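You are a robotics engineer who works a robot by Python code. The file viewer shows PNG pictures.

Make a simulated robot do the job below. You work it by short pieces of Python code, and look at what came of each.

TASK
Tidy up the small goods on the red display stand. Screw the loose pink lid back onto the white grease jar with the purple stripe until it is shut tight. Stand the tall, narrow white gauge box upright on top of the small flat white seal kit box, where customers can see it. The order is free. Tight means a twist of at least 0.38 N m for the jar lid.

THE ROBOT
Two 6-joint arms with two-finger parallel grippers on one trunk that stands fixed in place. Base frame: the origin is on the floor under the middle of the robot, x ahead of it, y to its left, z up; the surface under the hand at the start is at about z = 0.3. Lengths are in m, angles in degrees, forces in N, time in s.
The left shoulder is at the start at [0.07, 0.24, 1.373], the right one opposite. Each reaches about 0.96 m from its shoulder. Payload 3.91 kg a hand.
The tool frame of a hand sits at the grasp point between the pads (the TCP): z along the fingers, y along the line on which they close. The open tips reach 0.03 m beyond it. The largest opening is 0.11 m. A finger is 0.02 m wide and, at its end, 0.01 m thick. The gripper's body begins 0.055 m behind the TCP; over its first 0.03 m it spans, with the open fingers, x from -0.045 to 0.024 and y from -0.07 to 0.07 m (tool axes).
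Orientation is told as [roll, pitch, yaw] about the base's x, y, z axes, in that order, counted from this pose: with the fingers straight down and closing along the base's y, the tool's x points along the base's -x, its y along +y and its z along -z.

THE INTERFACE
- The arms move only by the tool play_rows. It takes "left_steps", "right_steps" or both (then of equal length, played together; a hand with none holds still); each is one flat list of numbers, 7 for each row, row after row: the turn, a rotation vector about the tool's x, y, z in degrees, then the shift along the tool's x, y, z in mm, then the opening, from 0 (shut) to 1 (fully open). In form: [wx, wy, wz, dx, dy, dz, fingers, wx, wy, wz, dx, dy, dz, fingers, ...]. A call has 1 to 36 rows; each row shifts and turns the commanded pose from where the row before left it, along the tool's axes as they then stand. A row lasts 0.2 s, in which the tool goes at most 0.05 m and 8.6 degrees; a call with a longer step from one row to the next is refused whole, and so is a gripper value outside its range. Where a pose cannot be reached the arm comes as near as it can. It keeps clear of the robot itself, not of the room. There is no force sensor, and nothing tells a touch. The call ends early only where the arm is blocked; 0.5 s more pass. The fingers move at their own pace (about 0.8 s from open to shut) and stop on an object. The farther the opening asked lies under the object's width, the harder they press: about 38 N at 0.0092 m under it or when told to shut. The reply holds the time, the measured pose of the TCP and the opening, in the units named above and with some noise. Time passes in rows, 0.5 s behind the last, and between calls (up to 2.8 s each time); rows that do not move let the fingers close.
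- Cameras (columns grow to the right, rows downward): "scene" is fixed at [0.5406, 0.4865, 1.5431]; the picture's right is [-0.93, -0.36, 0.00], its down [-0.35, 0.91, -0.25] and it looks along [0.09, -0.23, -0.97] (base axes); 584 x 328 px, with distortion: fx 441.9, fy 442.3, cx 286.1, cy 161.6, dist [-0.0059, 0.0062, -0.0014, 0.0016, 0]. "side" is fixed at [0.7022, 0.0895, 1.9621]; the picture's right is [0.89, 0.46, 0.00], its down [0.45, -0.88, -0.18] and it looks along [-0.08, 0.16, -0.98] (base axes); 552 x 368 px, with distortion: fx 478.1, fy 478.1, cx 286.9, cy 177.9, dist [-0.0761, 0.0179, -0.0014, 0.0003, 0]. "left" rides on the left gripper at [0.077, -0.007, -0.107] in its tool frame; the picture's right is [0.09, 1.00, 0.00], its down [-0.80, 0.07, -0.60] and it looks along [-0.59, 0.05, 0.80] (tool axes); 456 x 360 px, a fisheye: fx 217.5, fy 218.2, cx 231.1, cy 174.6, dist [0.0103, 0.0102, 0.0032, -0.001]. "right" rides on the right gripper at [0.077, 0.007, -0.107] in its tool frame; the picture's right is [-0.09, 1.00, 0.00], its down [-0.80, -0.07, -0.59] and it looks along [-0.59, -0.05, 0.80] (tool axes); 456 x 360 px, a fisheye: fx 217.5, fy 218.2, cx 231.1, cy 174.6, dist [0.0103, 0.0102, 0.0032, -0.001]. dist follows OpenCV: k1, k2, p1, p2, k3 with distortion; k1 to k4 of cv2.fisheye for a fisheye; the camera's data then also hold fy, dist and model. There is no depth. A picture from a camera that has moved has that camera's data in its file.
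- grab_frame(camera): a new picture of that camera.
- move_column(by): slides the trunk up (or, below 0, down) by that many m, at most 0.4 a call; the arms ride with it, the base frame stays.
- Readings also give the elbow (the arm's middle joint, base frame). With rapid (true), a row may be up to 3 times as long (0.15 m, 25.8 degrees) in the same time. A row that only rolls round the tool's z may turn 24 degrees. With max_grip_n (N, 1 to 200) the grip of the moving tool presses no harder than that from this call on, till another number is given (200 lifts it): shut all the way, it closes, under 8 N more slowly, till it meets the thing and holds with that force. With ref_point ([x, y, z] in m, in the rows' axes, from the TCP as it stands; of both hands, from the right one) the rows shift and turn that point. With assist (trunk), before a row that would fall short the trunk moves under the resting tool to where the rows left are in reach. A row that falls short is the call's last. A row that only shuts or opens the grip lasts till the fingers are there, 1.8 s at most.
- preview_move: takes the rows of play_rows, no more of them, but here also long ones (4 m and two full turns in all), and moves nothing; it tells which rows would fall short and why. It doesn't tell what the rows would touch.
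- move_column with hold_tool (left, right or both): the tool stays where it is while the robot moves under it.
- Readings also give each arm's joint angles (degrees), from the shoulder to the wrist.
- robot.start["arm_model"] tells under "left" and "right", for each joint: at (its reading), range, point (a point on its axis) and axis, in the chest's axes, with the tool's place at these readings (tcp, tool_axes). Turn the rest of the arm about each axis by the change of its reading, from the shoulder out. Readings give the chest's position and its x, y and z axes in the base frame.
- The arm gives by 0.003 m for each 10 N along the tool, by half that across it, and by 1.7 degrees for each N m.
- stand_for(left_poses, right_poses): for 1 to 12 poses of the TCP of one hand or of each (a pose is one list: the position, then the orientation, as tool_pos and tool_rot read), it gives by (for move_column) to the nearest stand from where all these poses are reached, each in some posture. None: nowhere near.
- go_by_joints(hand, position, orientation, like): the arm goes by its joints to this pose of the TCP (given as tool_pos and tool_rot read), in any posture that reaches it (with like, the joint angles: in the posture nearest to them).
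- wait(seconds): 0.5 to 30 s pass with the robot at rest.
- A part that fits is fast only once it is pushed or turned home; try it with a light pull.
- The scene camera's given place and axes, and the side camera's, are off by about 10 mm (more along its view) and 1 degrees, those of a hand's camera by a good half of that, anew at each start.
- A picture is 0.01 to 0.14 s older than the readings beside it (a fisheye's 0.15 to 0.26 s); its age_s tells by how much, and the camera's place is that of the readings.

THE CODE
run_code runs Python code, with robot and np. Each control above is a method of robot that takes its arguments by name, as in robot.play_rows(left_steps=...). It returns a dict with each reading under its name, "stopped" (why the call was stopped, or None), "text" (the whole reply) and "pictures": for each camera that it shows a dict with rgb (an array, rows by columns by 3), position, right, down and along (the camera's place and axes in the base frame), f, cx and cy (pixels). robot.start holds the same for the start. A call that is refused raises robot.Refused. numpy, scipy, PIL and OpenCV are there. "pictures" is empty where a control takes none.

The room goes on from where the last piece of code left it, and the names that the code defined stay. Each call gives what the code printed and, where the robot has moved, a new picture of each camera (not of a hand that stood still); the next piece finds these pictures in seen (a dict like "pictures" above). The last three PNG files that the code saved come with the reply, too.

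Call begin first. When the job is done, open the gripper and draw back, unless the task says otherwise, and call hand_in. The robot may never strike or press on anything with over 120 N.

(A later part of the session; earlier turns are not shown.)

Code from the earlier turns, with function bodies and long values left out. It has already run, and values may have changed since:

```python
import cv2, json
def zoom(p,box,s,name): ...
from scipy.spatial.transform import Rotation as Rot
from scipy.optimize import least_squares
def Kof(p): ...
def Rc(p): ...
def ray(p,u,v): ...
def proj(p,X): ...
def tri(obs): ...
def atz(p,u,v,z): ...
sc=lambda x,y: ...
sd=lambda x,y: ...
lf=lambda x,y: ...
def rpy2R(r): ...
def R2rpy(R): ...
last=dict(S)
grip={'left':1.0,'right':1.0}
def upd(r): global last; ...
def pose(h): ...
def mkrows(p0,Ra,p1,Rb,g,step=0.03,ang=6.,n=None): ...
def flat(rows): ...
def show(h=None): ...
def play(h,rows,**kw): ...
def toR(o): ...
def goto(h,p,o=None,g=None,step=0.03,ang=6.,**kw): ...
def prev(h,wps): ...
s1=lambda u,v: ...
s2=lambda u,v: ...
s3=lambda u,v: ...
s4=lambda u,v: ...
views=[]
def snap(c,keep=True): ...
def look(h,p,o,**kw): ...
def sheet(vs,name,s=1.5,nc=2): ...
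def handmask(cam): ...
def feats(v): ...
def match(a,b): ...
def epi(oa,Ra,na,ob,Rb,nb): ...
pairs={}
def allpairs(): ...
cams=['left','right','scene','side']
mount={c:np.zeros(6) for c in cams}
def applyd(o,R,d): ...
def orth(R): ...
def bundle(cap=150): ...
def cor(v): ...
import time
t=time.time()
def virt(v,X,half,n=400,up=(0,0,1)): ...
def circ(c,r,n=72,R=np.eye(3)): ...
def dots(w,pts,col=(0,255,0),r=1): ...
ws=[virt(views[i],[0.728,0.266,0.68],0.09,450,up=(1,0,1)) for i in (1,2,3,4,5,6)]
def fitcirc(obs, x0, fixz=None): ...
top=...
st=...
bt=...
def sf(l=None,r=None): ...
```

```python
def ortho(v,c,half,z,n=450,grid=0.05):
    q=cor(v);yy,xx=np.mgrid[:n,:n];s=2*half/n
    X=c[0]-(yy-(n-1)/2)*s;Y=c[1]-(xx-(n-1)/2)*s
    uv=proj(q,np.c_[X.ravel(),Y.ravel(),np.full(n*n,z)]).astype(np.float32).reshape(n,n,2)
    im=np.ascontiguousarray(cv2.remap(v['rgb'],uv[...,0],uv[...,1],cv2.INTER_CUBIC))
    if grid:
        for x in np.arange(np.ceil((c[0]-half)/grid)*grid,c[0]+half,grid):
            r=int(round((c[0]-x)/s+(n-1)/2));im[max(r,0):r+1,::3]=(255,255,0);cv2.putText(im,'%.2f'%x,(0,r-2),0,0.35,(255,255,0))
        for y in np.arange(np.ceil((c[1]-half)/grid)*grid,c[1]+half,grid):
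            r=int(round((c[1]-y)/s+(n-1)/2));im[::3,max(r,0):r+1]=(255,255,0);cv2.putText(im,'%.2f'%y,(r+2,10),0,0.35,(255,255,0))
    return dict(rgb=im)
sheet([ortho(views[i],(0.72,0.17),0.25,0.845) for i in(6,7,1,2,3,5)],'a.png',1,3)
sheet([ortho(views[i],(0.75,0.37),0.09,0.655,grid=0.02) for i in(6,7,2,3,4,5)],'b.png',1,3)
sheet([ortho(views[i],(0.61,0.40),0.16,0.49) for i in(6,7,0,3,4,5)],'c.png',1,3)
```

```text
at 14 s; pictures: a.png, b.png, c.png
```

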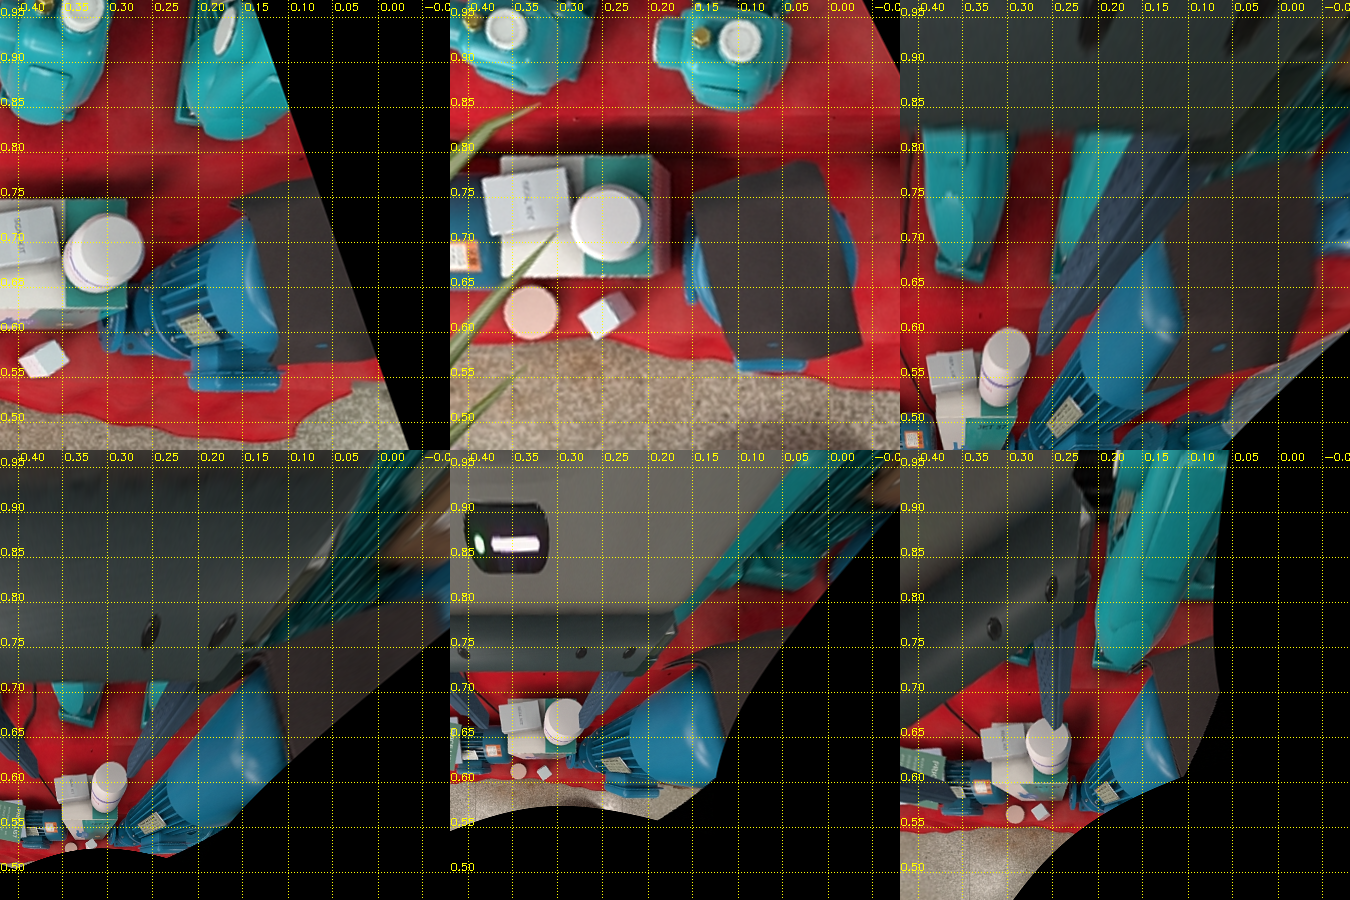

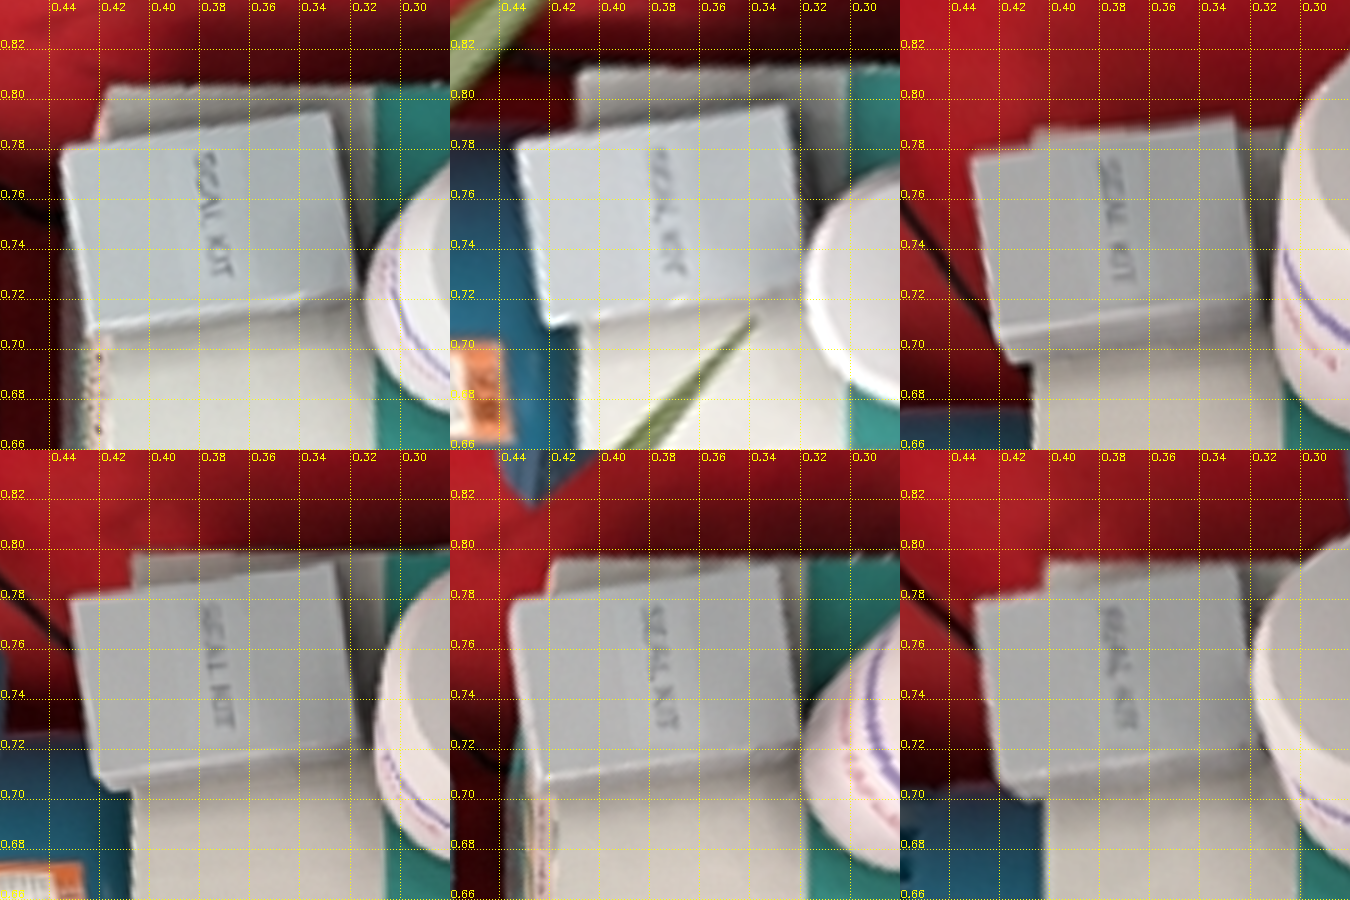

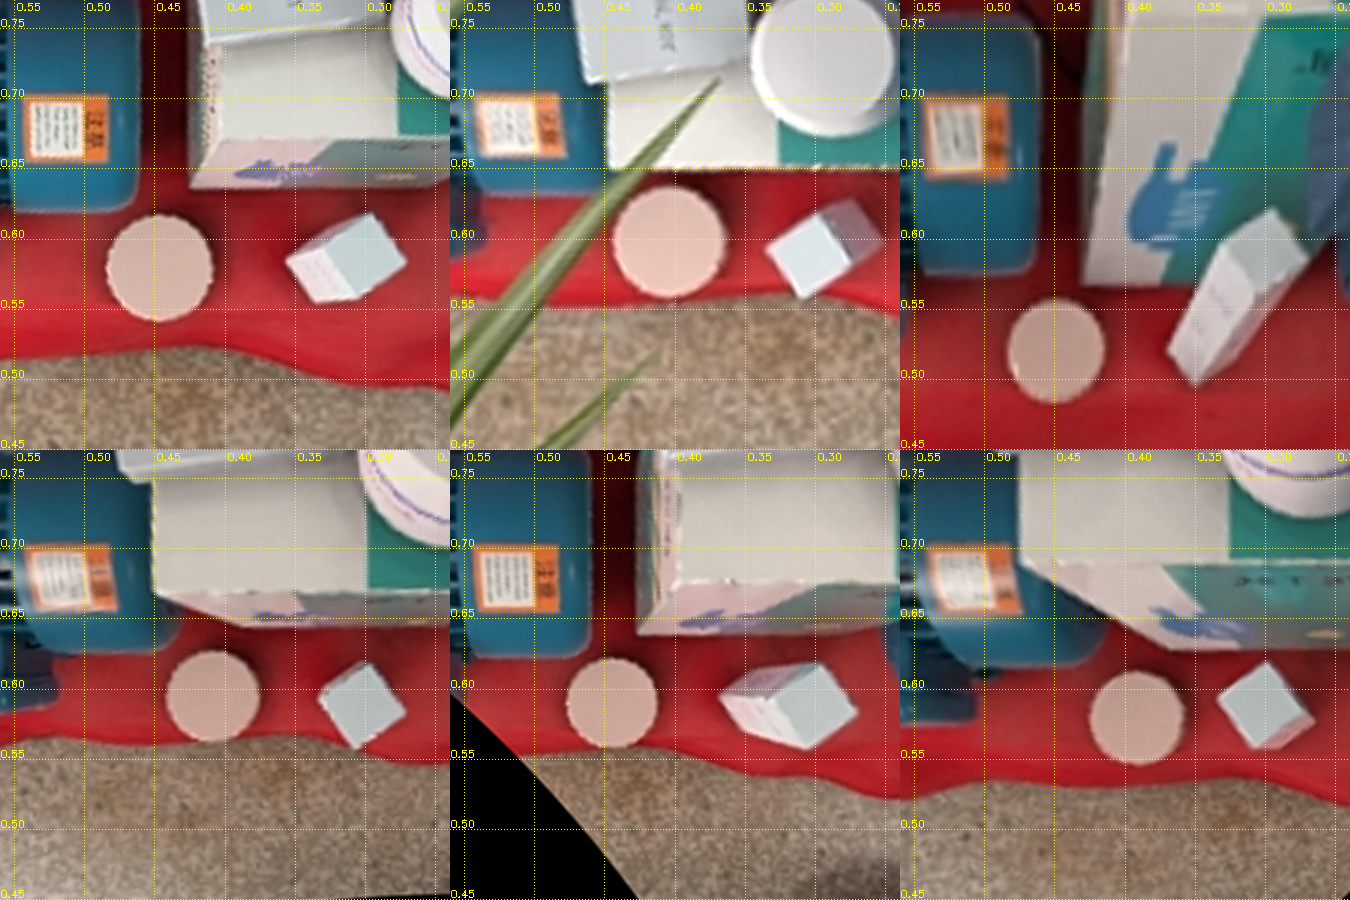

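```python
Rh=rpy2R([0,-90,0]); Rz=lambda a:Rot.from_euler('z',a,degrees=True).as_matrix()
W=[([0.70,0.38,1.08],Rh),([0.70,0.38,1.08],Rh@Rz(90))]
prev('left',W)
def toolortho(v,tp,tR,ax,name=None,n=600,half=0.16,zc=-0.1,off=0):
    q=cor(v);yy,xx=np.mgrid[:n,:n];s=2*half/n
    a=(xx-(n-1)/2)*s;z=zc+(yy-(n-1)/2)*s
    L=np.zeros((n*n,3));L[:,ax]=a.ravel();L[:,2]=z.ravel();L[:,1-ax]=off
    uv=proj(q,tp+L@tR.T).astype(np.float32).reshape(n,n,2)
    im=np.ascontiguousarray(cv2.remap(v['rgb'],uv[...,0],uv[...,1],cv2.INTER_CUBIC))
    for g in np.arange(-0.3,0.3,0.02):
        r=int(round((g-zc)/s+(n-1)/2))
        if 0<=r<n: im[r,::4]=(255,255,0);cv2.putText(im,'%.2f'%g,(0,r-2),0,0.35,(255,255,0))
        r=int(round(g/s+(n-1)/2))
        if 0<=r<n: im[::4,r]=(255,255,0);cv2.putText(im,'%d'%round(g*100),(r+2,10),0,0.35,(255,255,0))
    return dict(rgb=im)
out=[]
for (p,o),ax in zip(W,(1,0)):
    goto('left',p,o);upd(robot.wait(seconds=0.5));show('left');v=snap('scene',False);out.append(toolortho(v,*pose('left'),ax))
sheet(out,'a.png',1,2)
```

```text
every row is in reach
left [0.6986, 0.3787, 1.0779] [-68.7, -89.7, 68.5] open 0.1098 j [9.9, 21.0, 0.0, 96.7, 13.0, -16.2, 8.5] elb [0.155, 0.3861, 0.9999]
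left [0.7014, 0.38, 1.0817] [90.3, 0.1, -90.1] open 0.1098 j [10.2, 21.1, 0.0, 96.5, 13.0, -16.0, -81.8] elb [0.1582, 0.3869, 0.9977]
at 23 s; pictures: scene, left, side, a.png
```

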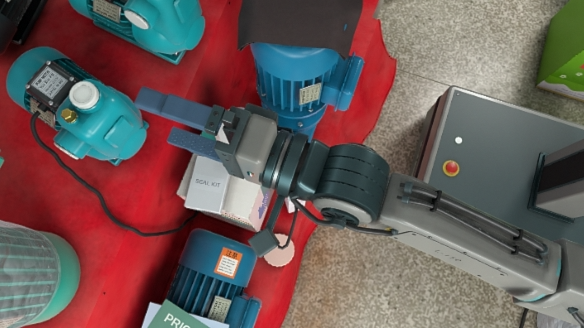

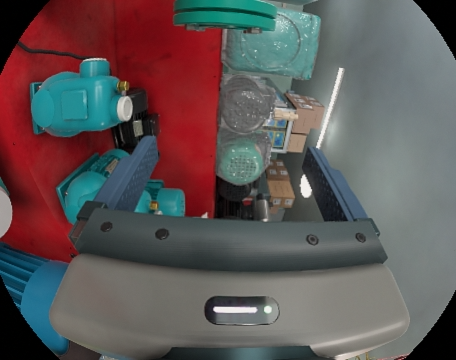

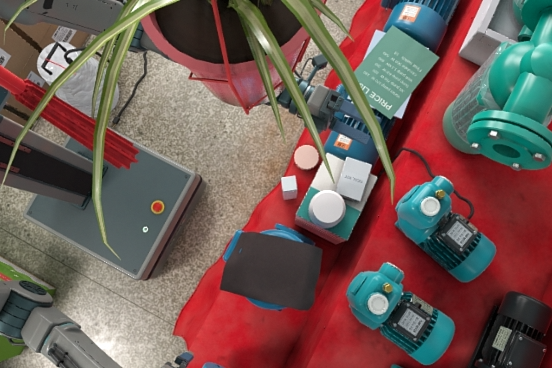

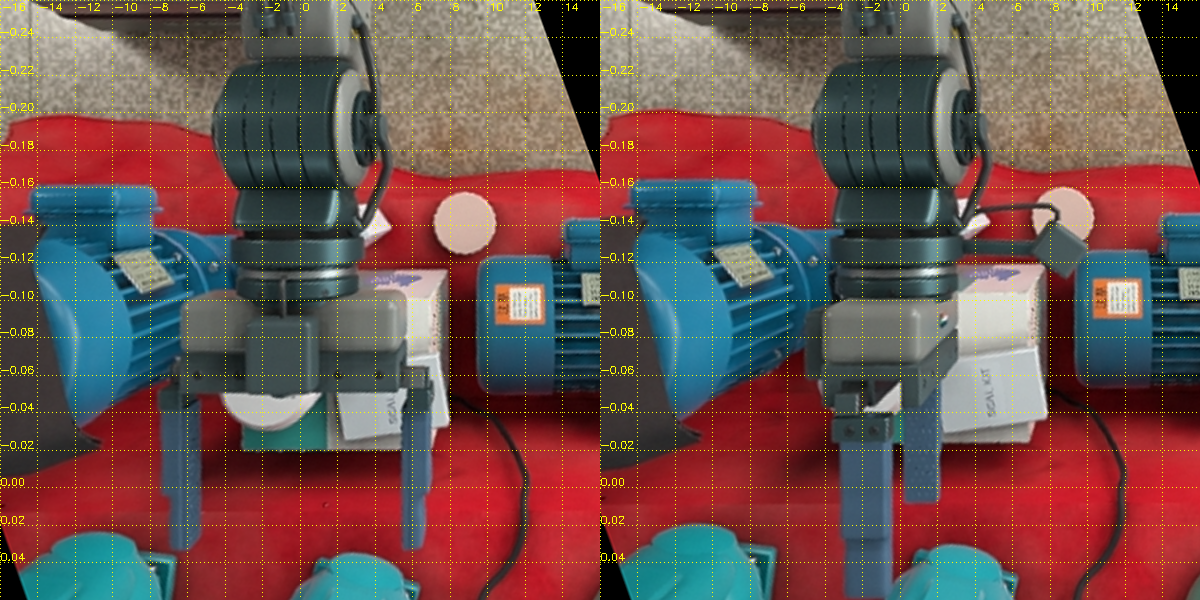

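```python
prev('left',[([0.62,0.40,1.05],Rh),([0.55,0.42,0.92],[0,0,0])])
prev('right',[([0.53,-0.22,1.12],Rh)])
goto('left',[0.62,0.40,1.05],Rh);goto('left',[0.55,0.42,0.92],[0,0,0])
goto('right',[0.53,-0.22,1.12],Rh)
r=upd(robot.move_column(by=-0.2));print(r['text'])
```

```text
every row is in reach
every row is in reach
time_s: 37.7
left_tool_pos: [0.5473, 0.4196, 0.7205]
left_tool_rot: [0.1, -0.2, -0.1]
left_opening: 0.1098
left_joint angles: [16.5, 24.8, 0.0, 90.5, 24.6, -106.6, 0.0]
left_elbow: [0.1954, 0.411, 0.8266]
right_tool_pos: [0.5269, -0.2199, 0.9205]
right_tool_rot: [-154.8, -89.7, 154.8]
right_opening: 0.1099
right_joint angles: [-11.6, -5.6, 0.0, 129.2, 2.5, -27.3, -7.8]
right_elbow: [0.0067, -0.2012, 0.7753]
trunk travel left (down, up): [-0.668, 0.272]
chest position: [0.0027, 0.0011, 1.1752]
chest axes: [[1.0, 0.0, -0.0017], [0.0, 1.0, -0.0008], [0.0017, 0.0008, 1.0]]
at 38 s; pictures: scene, right, left, side
```

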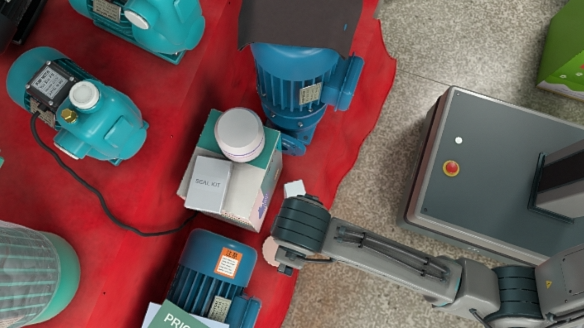

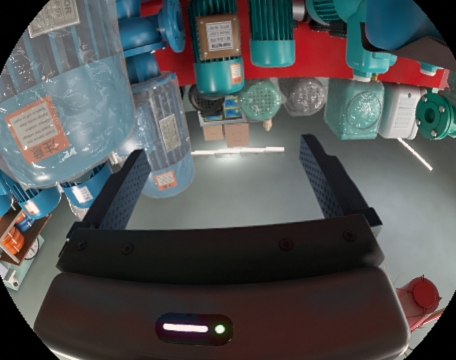

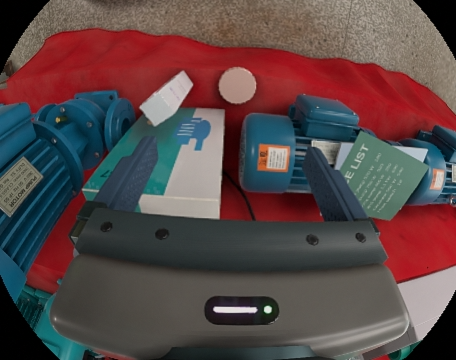

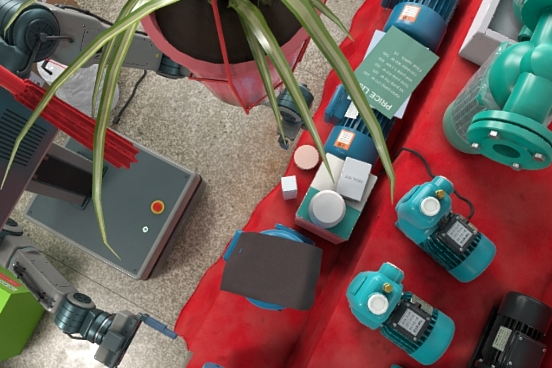

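```python
i0=len(views)
vs=[snap('left')]
W=[([0.58,0.30,0.76],[0,-50,0]),([0.60,0.40,0.76],[0,-45,-35]),([0.56,0.46,0.66],[0,0,0])]
prev('left',W)
vs+=[look('left',p,o) for p,o in W]
sheet(vs,'a.png')
```

```text
every row is in reach
left [0.5812, 0.3012, 0.7587] [0.3, -49.6, -0.1] open 0.1098 j [0.2, 11.5, 0.0, 110.9, 8.2, -61.1, 4.7] elb [0.0917, 0.324, 0.7759]
left [0.6005, 0.4009, 0.7596] [-0.2, -45.4, -34.7] open 0.1098 j [7.0, 35.7, 0.0, 93.7, 61.9, -62.1, -37.0] elb [0.1326, 0.4803, 0.8475]
left [0.5591, 0.4579, 0.6621] [0.0, 0.1, -0.2] open 0.1098 j [17.5, 25.6, 0.0, 78.1, 24.4, -96.8, -5.2] elb [0.1999, 0.4174, 0.8307]
at 47 s; pictures: scene, right, left, side, a.png
```

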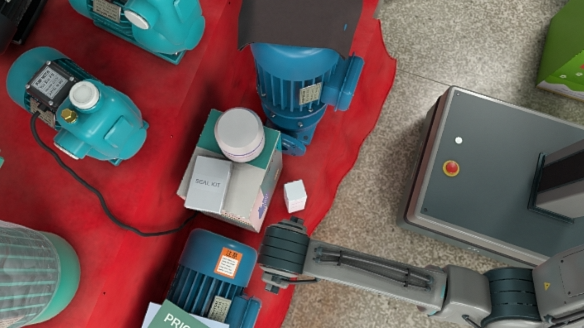

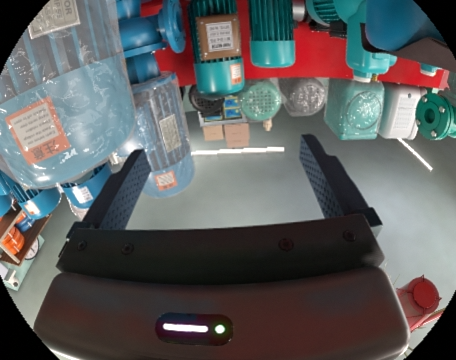

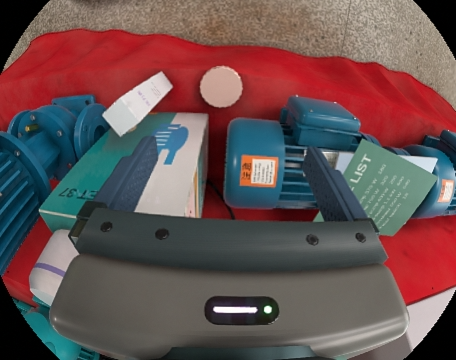

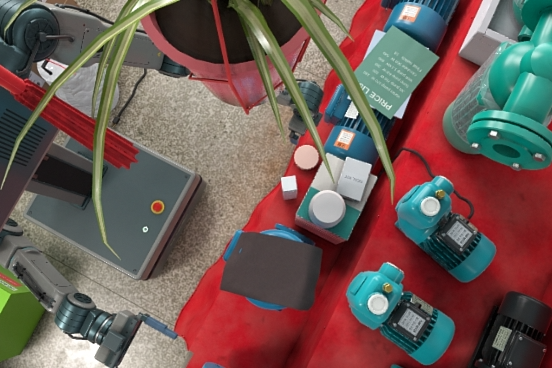

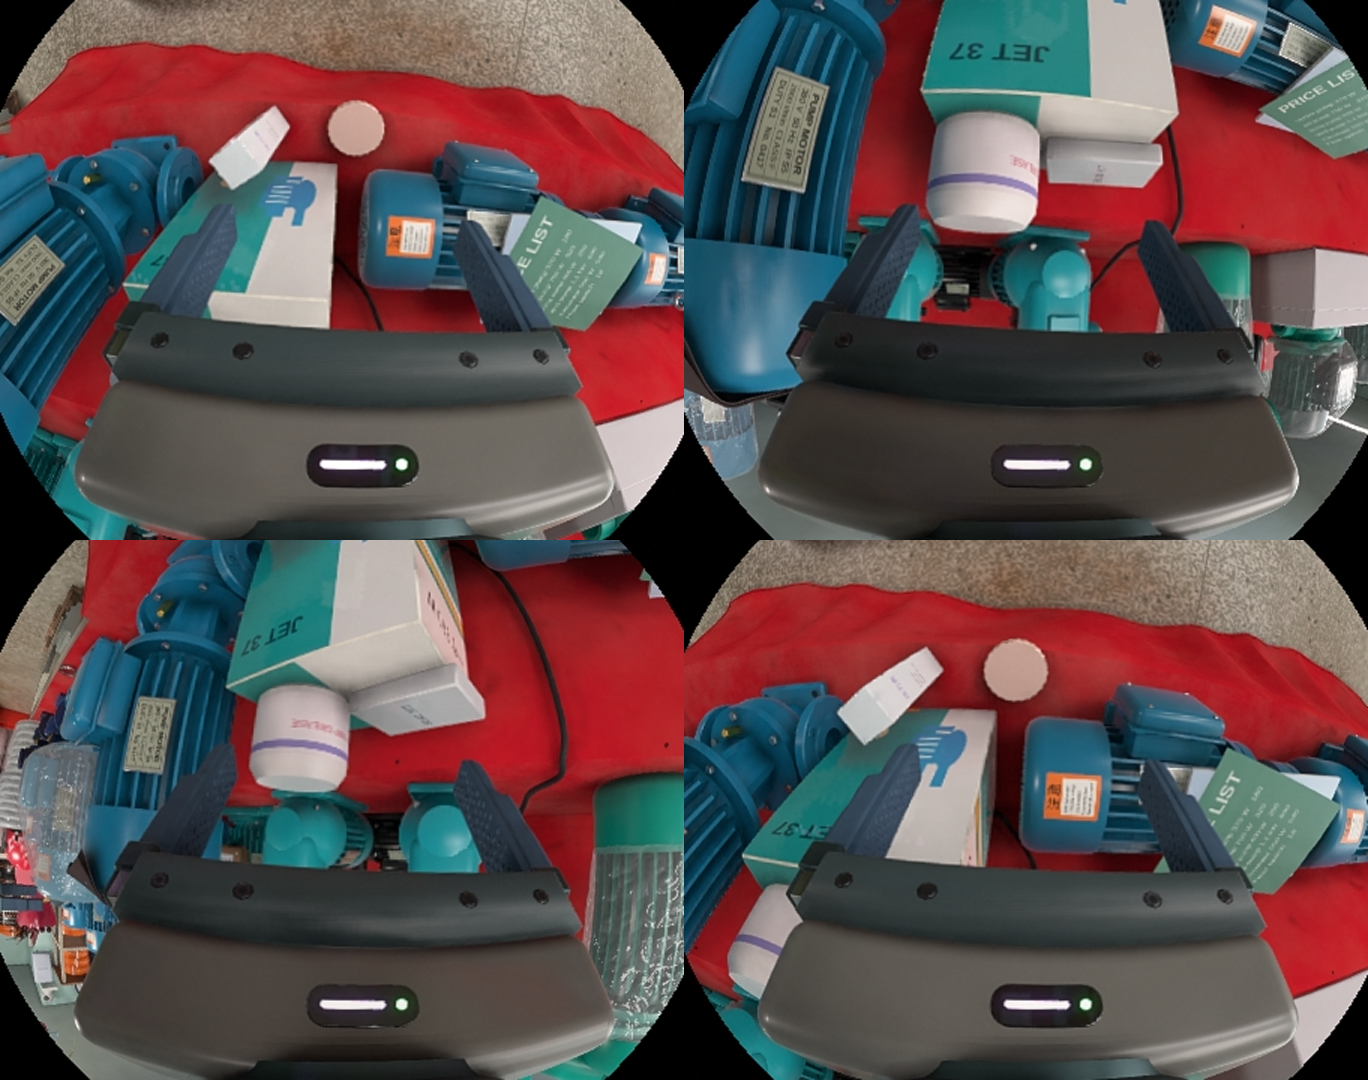

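```python
goto('left',[0.52,0.44,0.62],[0,0,0])
r=upd(robot.move_column(by=-0.12,hold_tool='both'));print(r['stopped']);show()
goto('left',[0.50,0.44,0.66],[0,0,0])
r=upd(robot.move_column(by=-0.15,hold_tool='right'));print(r['stopped']);show();print(last['chest position'])
```

```text
None
left [0.5213, 0.4416, 0.62] [0.1, 0.1, -0.2] open 0.1098 j [13.4, 30.5, 0.0, 95.6, 31.2, -108.2, 2.8] elb [0.174, 0.4471, 0.7159]
right [0.5286, -0.2192, 0.9203] [-150.5, -89.7, 150.4] open 0.1099 j [1.6, -7.8, 0.0, 141.0, -0.3, -52.2, -7.7] elb [0.1006, -0.1838, 0.6471]
None
left [0.499, 0.4398, 0.6201] [0.1, 0.0, 0.5] open 0.1098 j [12.0, 34.6, 0.0, 102.9, 36.7, -112.4, 8.2] elb [0.1611, 0.4704, 0.6877]
right [0.5275, -0.2197, 0.9206] [-155.5, -89.7, 155.3] open 0.1099 j [8.0, -8.3, 0.0, 143.6, -1.3, -61.2, -7.7] elb [0.1483, -0.1793, 0.6144]
[0.0034, 0.0006, 1.0149]
at 53 s; pictures: scene, right, left, side
```

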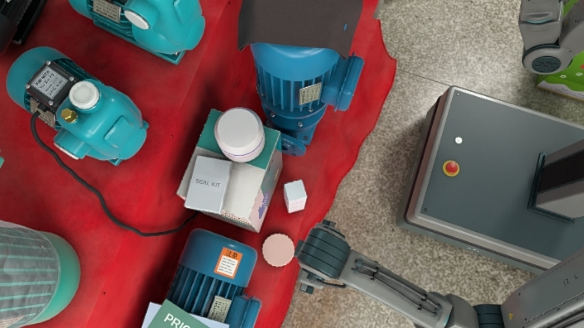

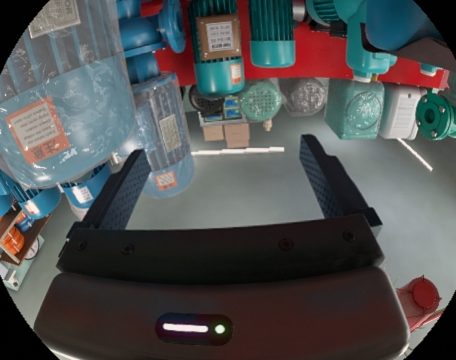

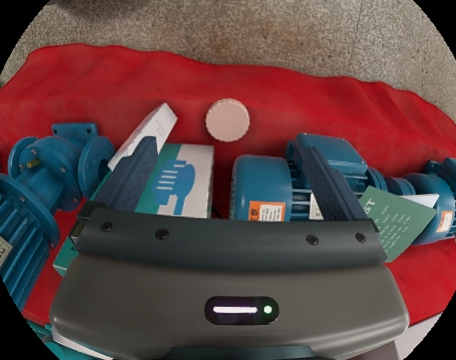

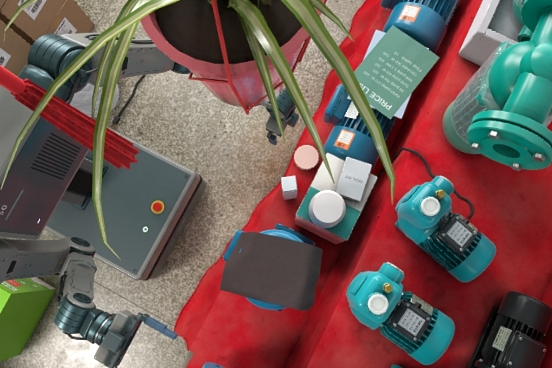

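```python
r=upd(robot.move_column(by=-0.12));print(r['stopped']);show();print(last['chest position'])
vs=[snap('left')]
W=[([0.50,0.44,0.45],[0,-20,0]),([0.57,0.44,0.53],[0,0,0])]
prev('left',W)
```

```text
None
left [0.4983, 0.4393, 0.4989] [0.1, 0.0, 0.5] open 0.1098 j [12.1, 34.7, 0.0, 103.0, 36.9, -112.5, 8.3] elb [0.1603, 0.4733, 0.5689]
right [0.527, -0.2189, 0.8019] [-153.1, -89.6, 153.0] open 0.1099 j [8.3, -8.6, 0.0, 143.6, -1.4, -61.5, -7.9] elb [0.1524, -0.1791, 0.4942]
[0.0011, 0.0007, 0.8929]
left hand would fall short: row 4 (row 4: joint 5 at its end (1 is at the shoulder); short by 0.004 m and 1.0 degrees; the last pose is in reach with the trunk moved by 0.05 m; with assist the robot looks for a place from which the rows are in reach)
at 55 s; pictures: scene, right, left, side
```

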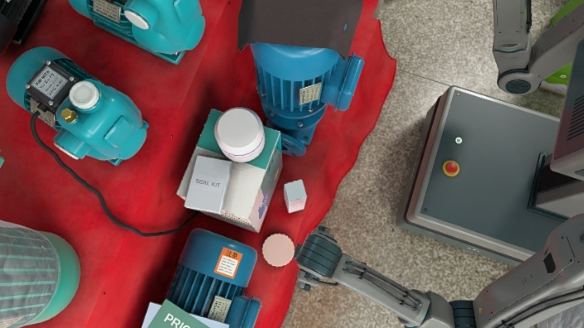

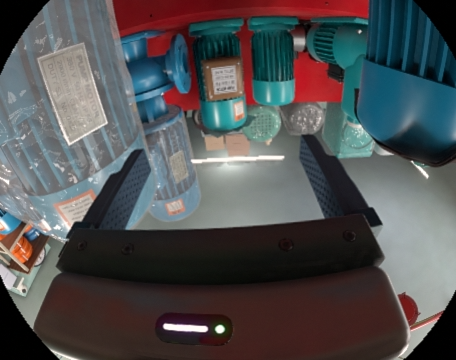

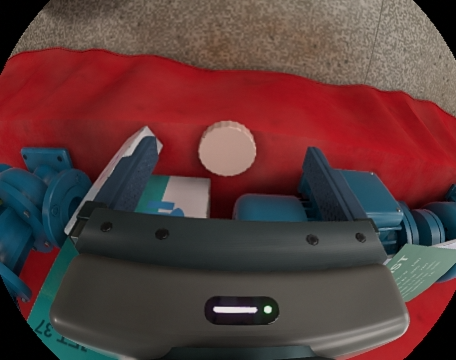

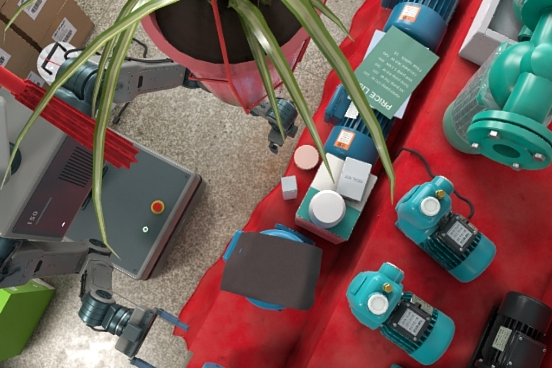

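```python
W=[([0.48,0.44,0.39],[0,-20,0]),([0.55,0.44,0.43],[0,0,0])]
prev('left',W)
vs+=[look('left',p,o) for p,o in W]
t=time.time();bundle(cap=60);print(time.time()-t,len(views))
ws=[virt(views[i],[0.586,0.44,0.31],0.065,450,up=(1,0,1)) for i in (8,11,12,13,14,4)]
sheet(ws,'a.png',1,3)
```

```text
every row is in reach
left [0.4809, 0.4396, 0.3907] [-0.1, -19.9, -0.5] open 0.1098 j [-5.9, 34.8, 0.0, 102.8, 32.3, -74.6, 7.0] elb [0.0554, 0.4774, 0.5562]
left [0.5487, 0.4408, 0.4291] [-0.2, -0.3, 0.0] open 0.1098 j [16.6, 26.8, 0.0, 87.6, 26.6, -104.0, -1.0] elb [0.1964, 0.4246, 0.5516]
median err px 0.0702241932885246 4588
left mm [ 0.2641 -1.0256 -2.0903] deg [ 0.0453 -0.1897  0.5911] sd [0.8005 0.7282 0.7786] [0.0753 0.0814 0.0789]
right mm [ 0.  0. -0.] deg [0. 0. 0.] sd [4. 4. 4.] [0.4584 0.4584 0.4584]
scene mm [ 1.1735 -1.007   9.4243] deg [-0.2863  0.0688  1.3936] sd [1.4969 1.3168 1.9714] [0.0679 0.078  0.096 ]
side mm [ 1.8695 -7.7255  0.7183] deg [-0.5646 -0.4181  0.0432] sd [3.0114 1.9871 2.9532] [0.0699 0.0979 0.0972]
97.28751063346863 15
at 58 s; pictures: scene, left, side, a.png
```

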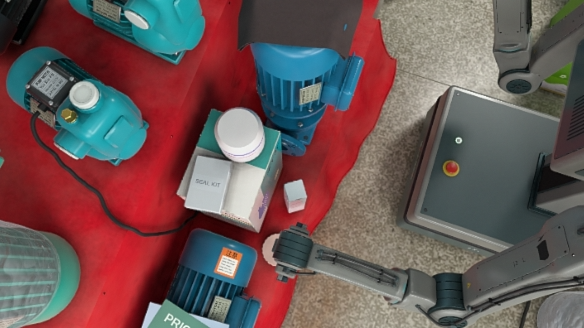

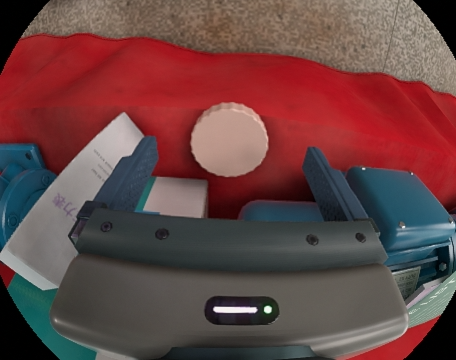

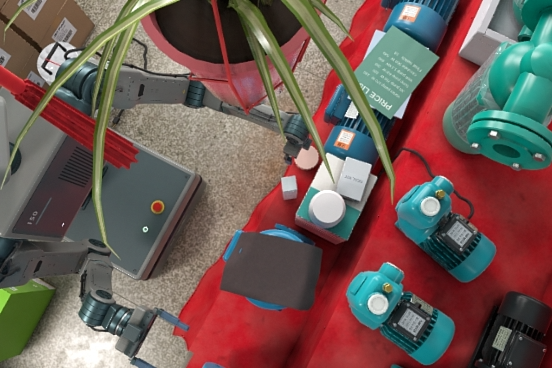

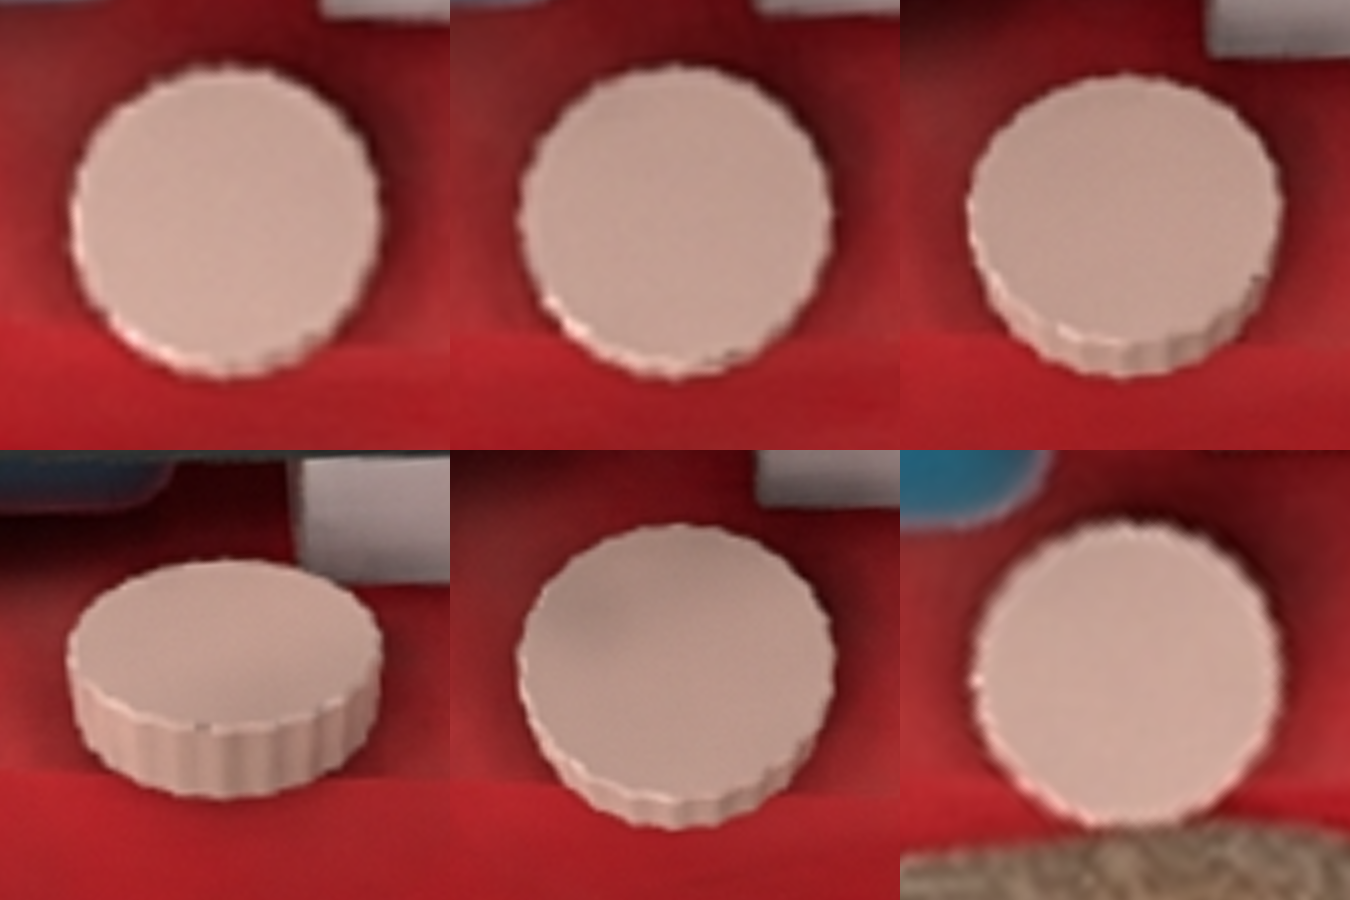

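```python
def contour(w,seed=None,th=85):
    g=w['rgb'][...,1];m=(g>th).astype(np.uint8);m=cv2.morphologyEx(m,cv2.MORPH_OPEN,np.ones((7,7),np.uint8))
    n,l=cv2.connectedComponents(m);k=l[g.shape[0]//2,g.shape[1]//2]
    c=max(cv2.findContours((l==k).astype(np.uint8),cv2.RETR_EXTERNAL,cv2.CHAIN_APPROX_NONE)[0],key=len)
    return c[::6,0].astype(float)
def hulld(w,pts3,pix):
    h=cv2.convexHull(proj(w,pts3).astype(np.float32))
    return np.array([cv2.pointPolygonTest(h,(float(u),float(v)),True) for u,v in pix])
cs=[contour(w) for w in ws[:5]]
def f(x): 
    pts=np.vstack([circ([x[0],x[1],x[2]],x[4]),circ([x[0],x[1],x[3]],x[4])])
    return np.concatenate([hulld(w,pts,c) for w,c in zip(ws,cs)])
res=least_squares(f,[.586,.44,.32,.30,.044],diff_step=1e-3,loss='soft_l1');print('lid',res.x,np.std(res.fun));LID=res.x
sheet([ortho(views[i],(0.62,0.44),0.09,0.41,grid=0.02) for i in(6,7,4,8,11,3)],'a.png',1,3)
wj=[virt(views[i],[0.725,0.261,0.675],0.075,450) for i in (9,10,2,3,4,5)]
for w in wj:
    dots(w,circ([.7248,.2611,.7166],.0398,36));dots(w,circ([.7248,.2611,.6883],.0494,36),(255,0,0));dots(w,circ([.7248,.2611,.630],.0494,36),(0,0,255))
sheet(wj,'b.png',1,3)
```

```text
lid [0.5857 0.44   0.3237 0.3028 0.0434] 1.672763721587492
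at 58 s; pictures: a.png, b.png
```

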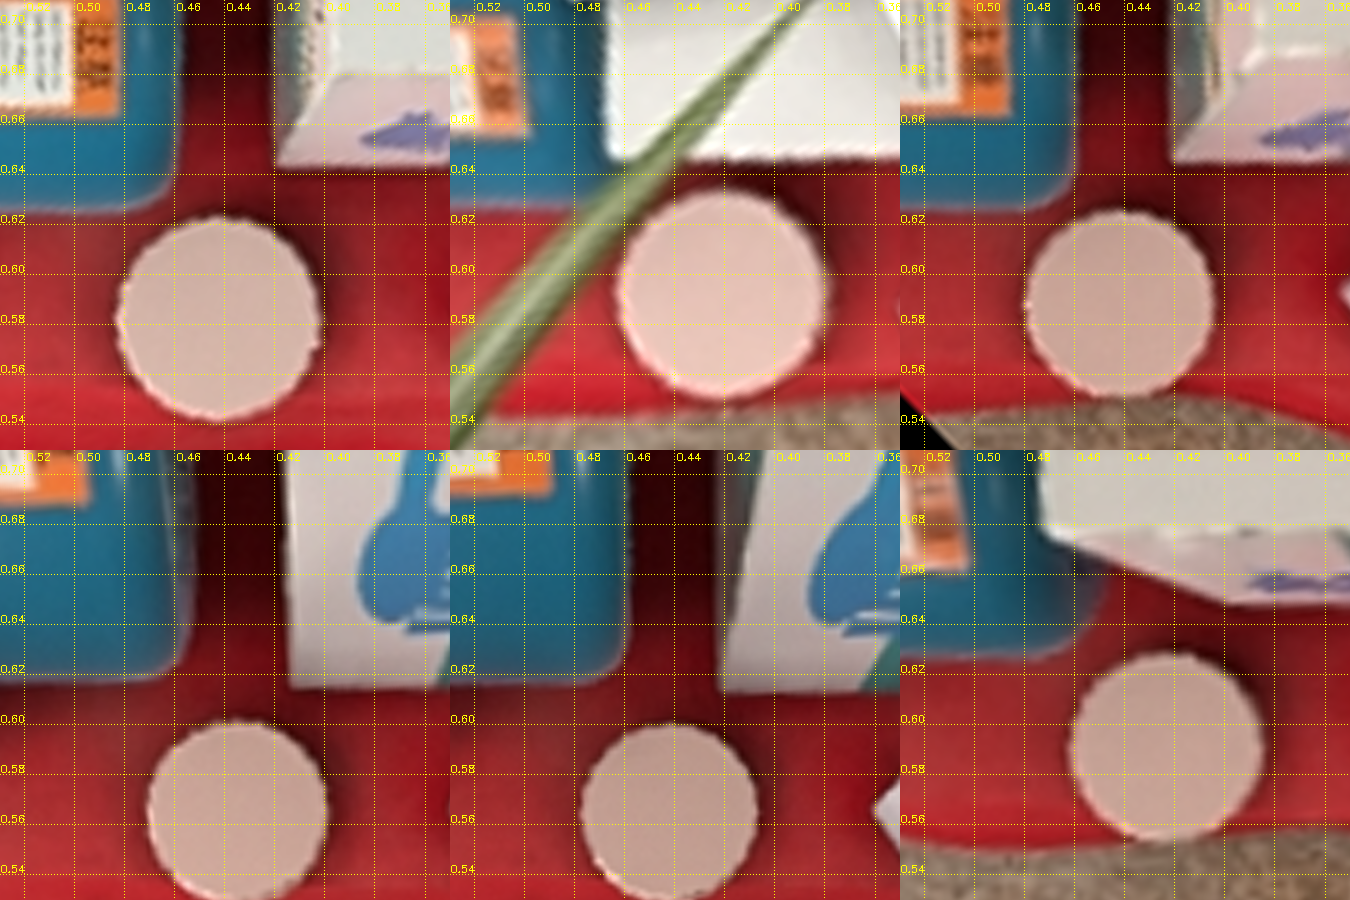

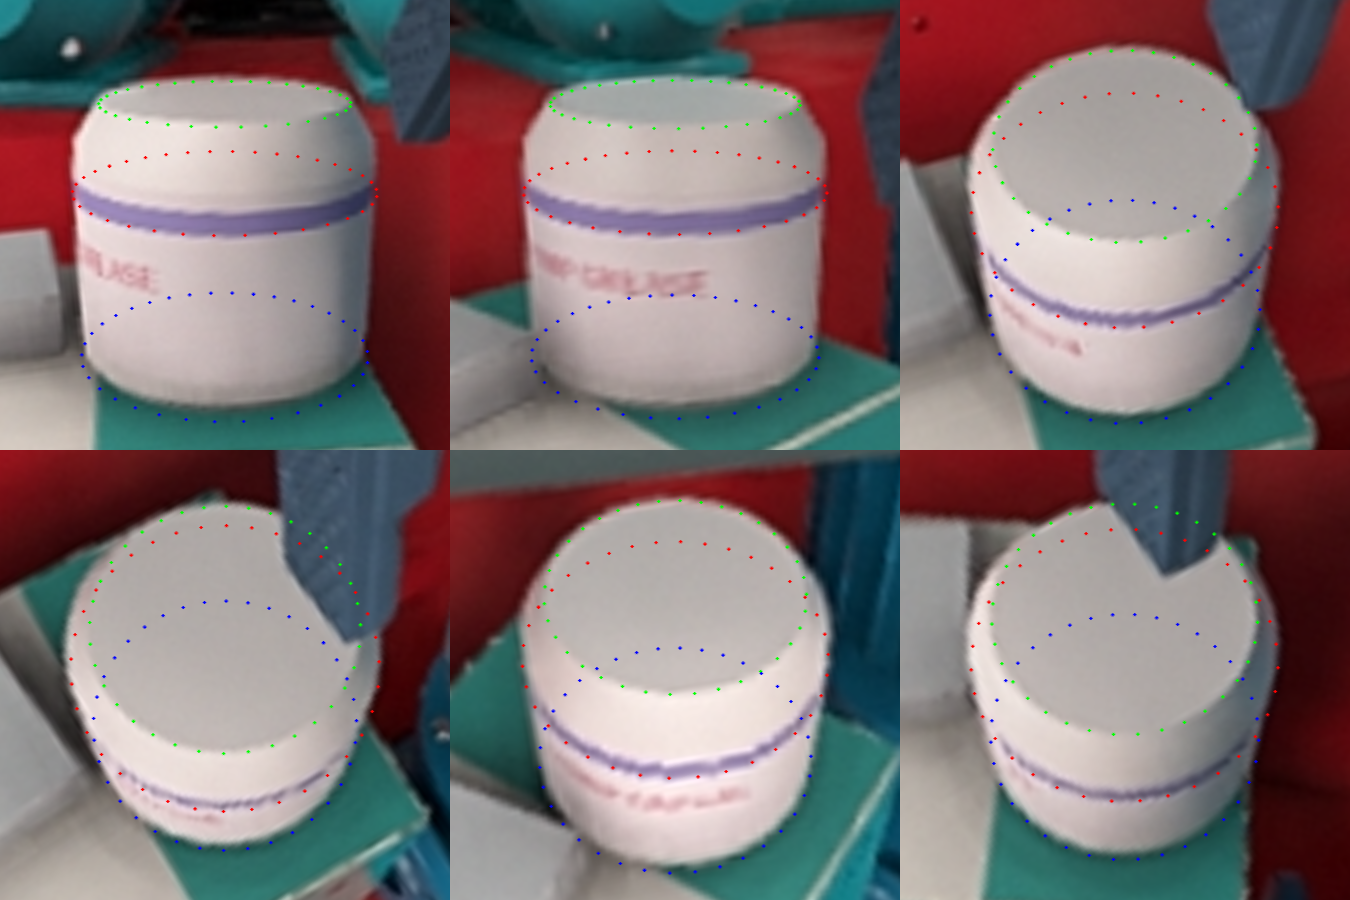

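```python
prev('left',[([0.5857,0.44,0.43],[0,0,0]),([0.5857,0.44,0.337],[0,0,0])])
def avgpose(h,n=4):
    ps=[];Rs=[]
    for i in range(n):
        upd(robot.wait(seconds=0.5));p,R=pose(h);ps.append(p);Rs.append(R)
    return np.mean(ps,0),Rot.from_matrix(Rs).mean().as_matrix()
def gofrom(h,p0,Ra,p,o,g=None,step=0.03,ang=6.,**kw):
    return play(h,mkrows(p0,Ra,np.array(p,float),toR(o),grip[h] if g is None else g,step,ang),**kw)
def fine(h,p,o,n=3,**kw):
    p0,Ra=avgpose(h,n);return gofrom(h,p0,Ra,p,o,**kw)
fine('left',[0.5850,0.44,0.43],[0,0,0],step=0.015)
fine('left',[0.5850,0.44,0.375],[0,0,0],step=0.012)
p,R=avgpose('left');print(p,R2rpy(R))
v=snap('left',False);w=virt(v,[0.586,0.44,0.33],0.09,600,up=(1,0,1));dots(w,circ([LID[0],LID[1],LID[2]],LID[4],36))
for s in(-1,1): dots(w,[p+R@[a,s*0.055,0.03] for a in(-.01,0,.01)],(255,255,0),2)
sheet([w],'a.png',1,1)
```

```text
every row is in reach
[0.5867 0.4414 0.374 ] [0.2 0.  0.1]
at 67 s; pictures: scene, left, side, a.png
```

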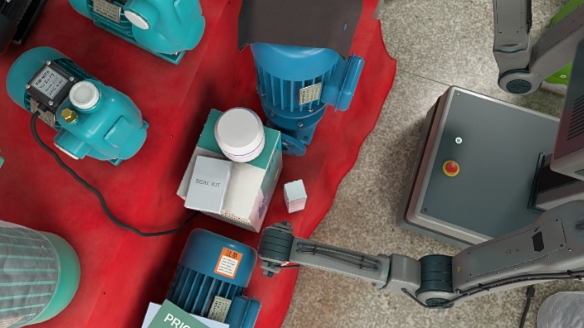

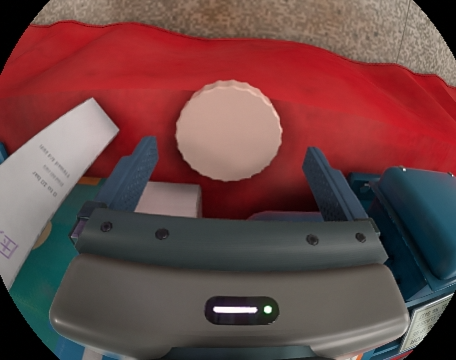

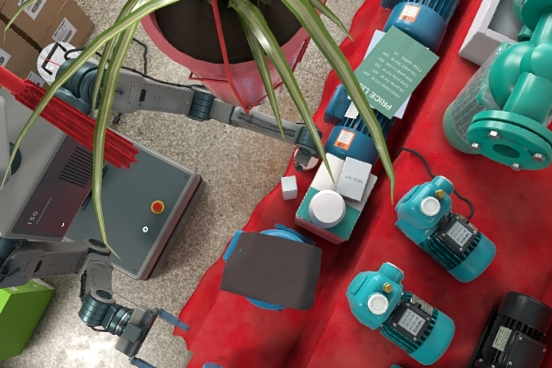

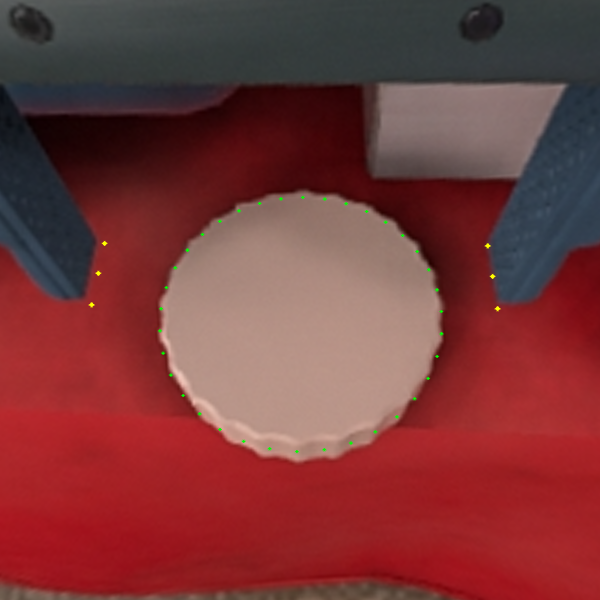

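```python
w=virt(v,[0.586,0.44,0.33],0.09,600,up=(1,0,1))
obs=[(w,[(300,441),(300,192),(161,318),(442,318),(205,408),(400,400),(205,228),(400,228)]),
     (ws[3],[(205,728-450),(228,560-450),(69,660-450),(382,650-450),(110,705-450),(330,706-450),(120,590-450),(335,588-450)]),
     (ws[4],[(680-450,800-450),(680-450,524-450),(519-450,660-450),(834-450,660-450)]),
     (ws[2],[(1125-900,342),(1128-900,73),(969-900,207),(1281-900,207)])]
T=fitcirc(obs,[.586,.44,.324,.043]);print(T)
for a,b in((ws[3],(225,798-450)),(ws[4],(678-450,829-450)),(ws[2],(1120-900,377)),(w,(300,460))):
    o,d=ray(a,*b);zs=np.linspace(.29,.33,401);X=o+d*((zs-o[2])/d[2])[:,None];e=np.abs(np.hypot(X[:,0]-T[0][0],X[:,1]-T[0][1])-T[0][3]);print(zs[e.argmin()])
```

```text
(array([0.5881, 0.4397, 0.3224, 0.0436]), np.float64(0.8524976871532554))
0.3001
0.29519999999999996
0.2958
0.3016
at 67 s; pictures: none, as the robot has not moved
```

```python
gofrom('left',p,R,[0.5868,0.4398,0.3365],[0,0,0],step=0.008)
p,R=avgpose('left');print(p,R2rpy(R))
v=snap('left',False);sheet([v],'a.png',2,1)
```

```text
[0.5875 0.4408 0.3379] [0.1  0.1  0.05]
at 70 s; pictures: scene, left, side, a.png
```

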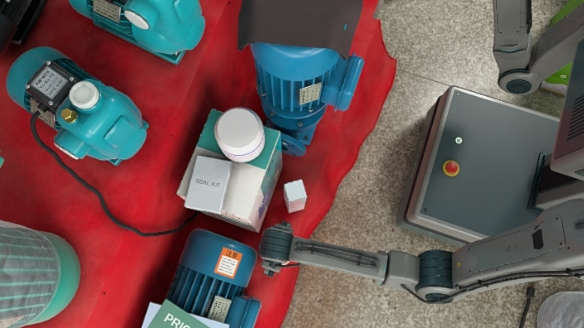

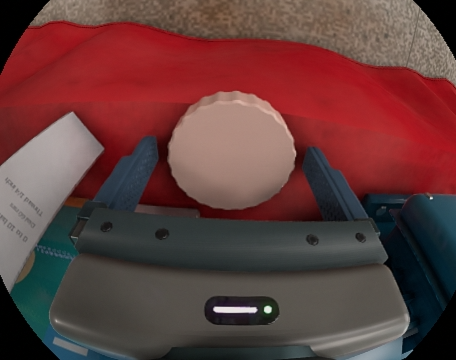

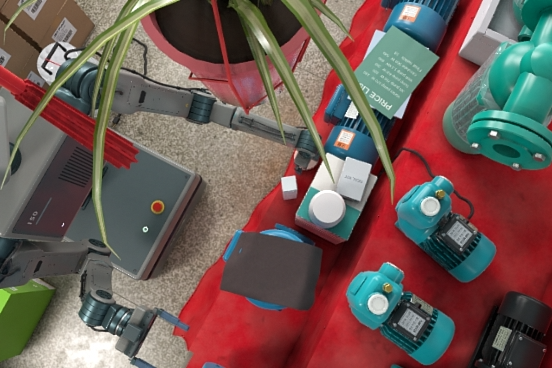

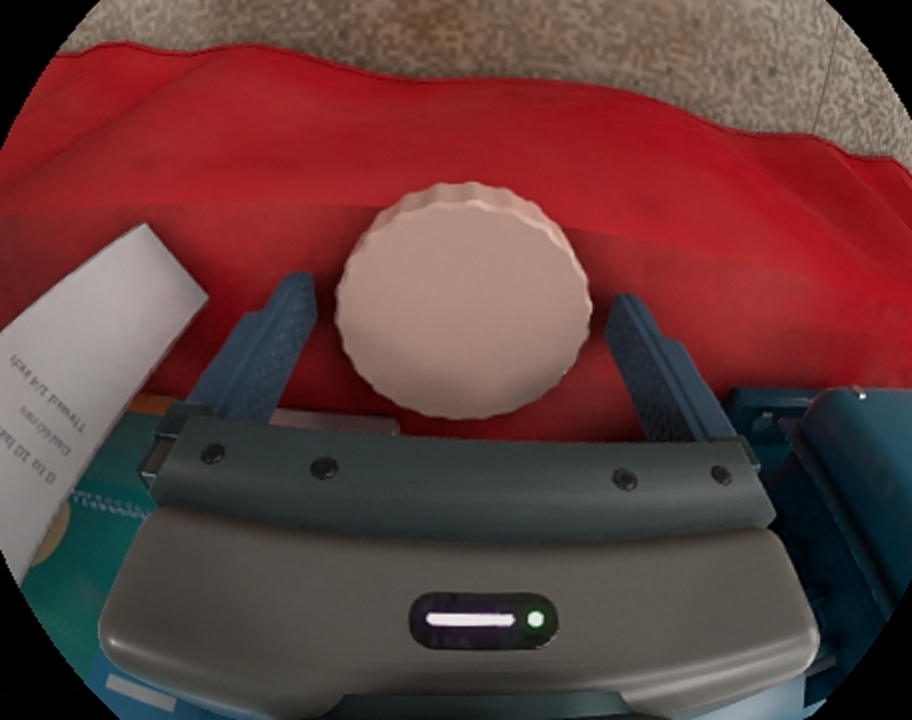

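```python
def setgrip(h,g,n=1,**kw): return play(h,[[0,0,0,0,0,0,g]]*n,**kw)
play('left',[[0,0,0,0,0,2.0,1.0]])
setgrip('left',0.0,max_grip_n=20);setgrip('left',0.0,n=3,max_grip_n=200)
p,R=avgpose('left');print(p,R2rpy(R),last['left_opening']);PG=(p,R)
vg=snap('left',False)
gofrom('left',p,R,p+[-0.002,0,0.04],R,step=0.01)
p,R=avgpose('left',2);show('left')
v=snap('left',False);sheet([vg,v],'a.png',1.5,2)
```

```text
[0.5867 0.4396 0.3368] [-0.125  0.15   0.1  ] 0.0839
left [0.5851, 0.442, 0.3746] [-0.2, 0.1, 0.1] open 0.0839 j [21.3, 22.3, 0.0, 73.7, 21.0, -96.1, -6.0] elb [0.2275, 0.394, 0.548]
at 78 s; pictures: scene, left, side, a.png
```

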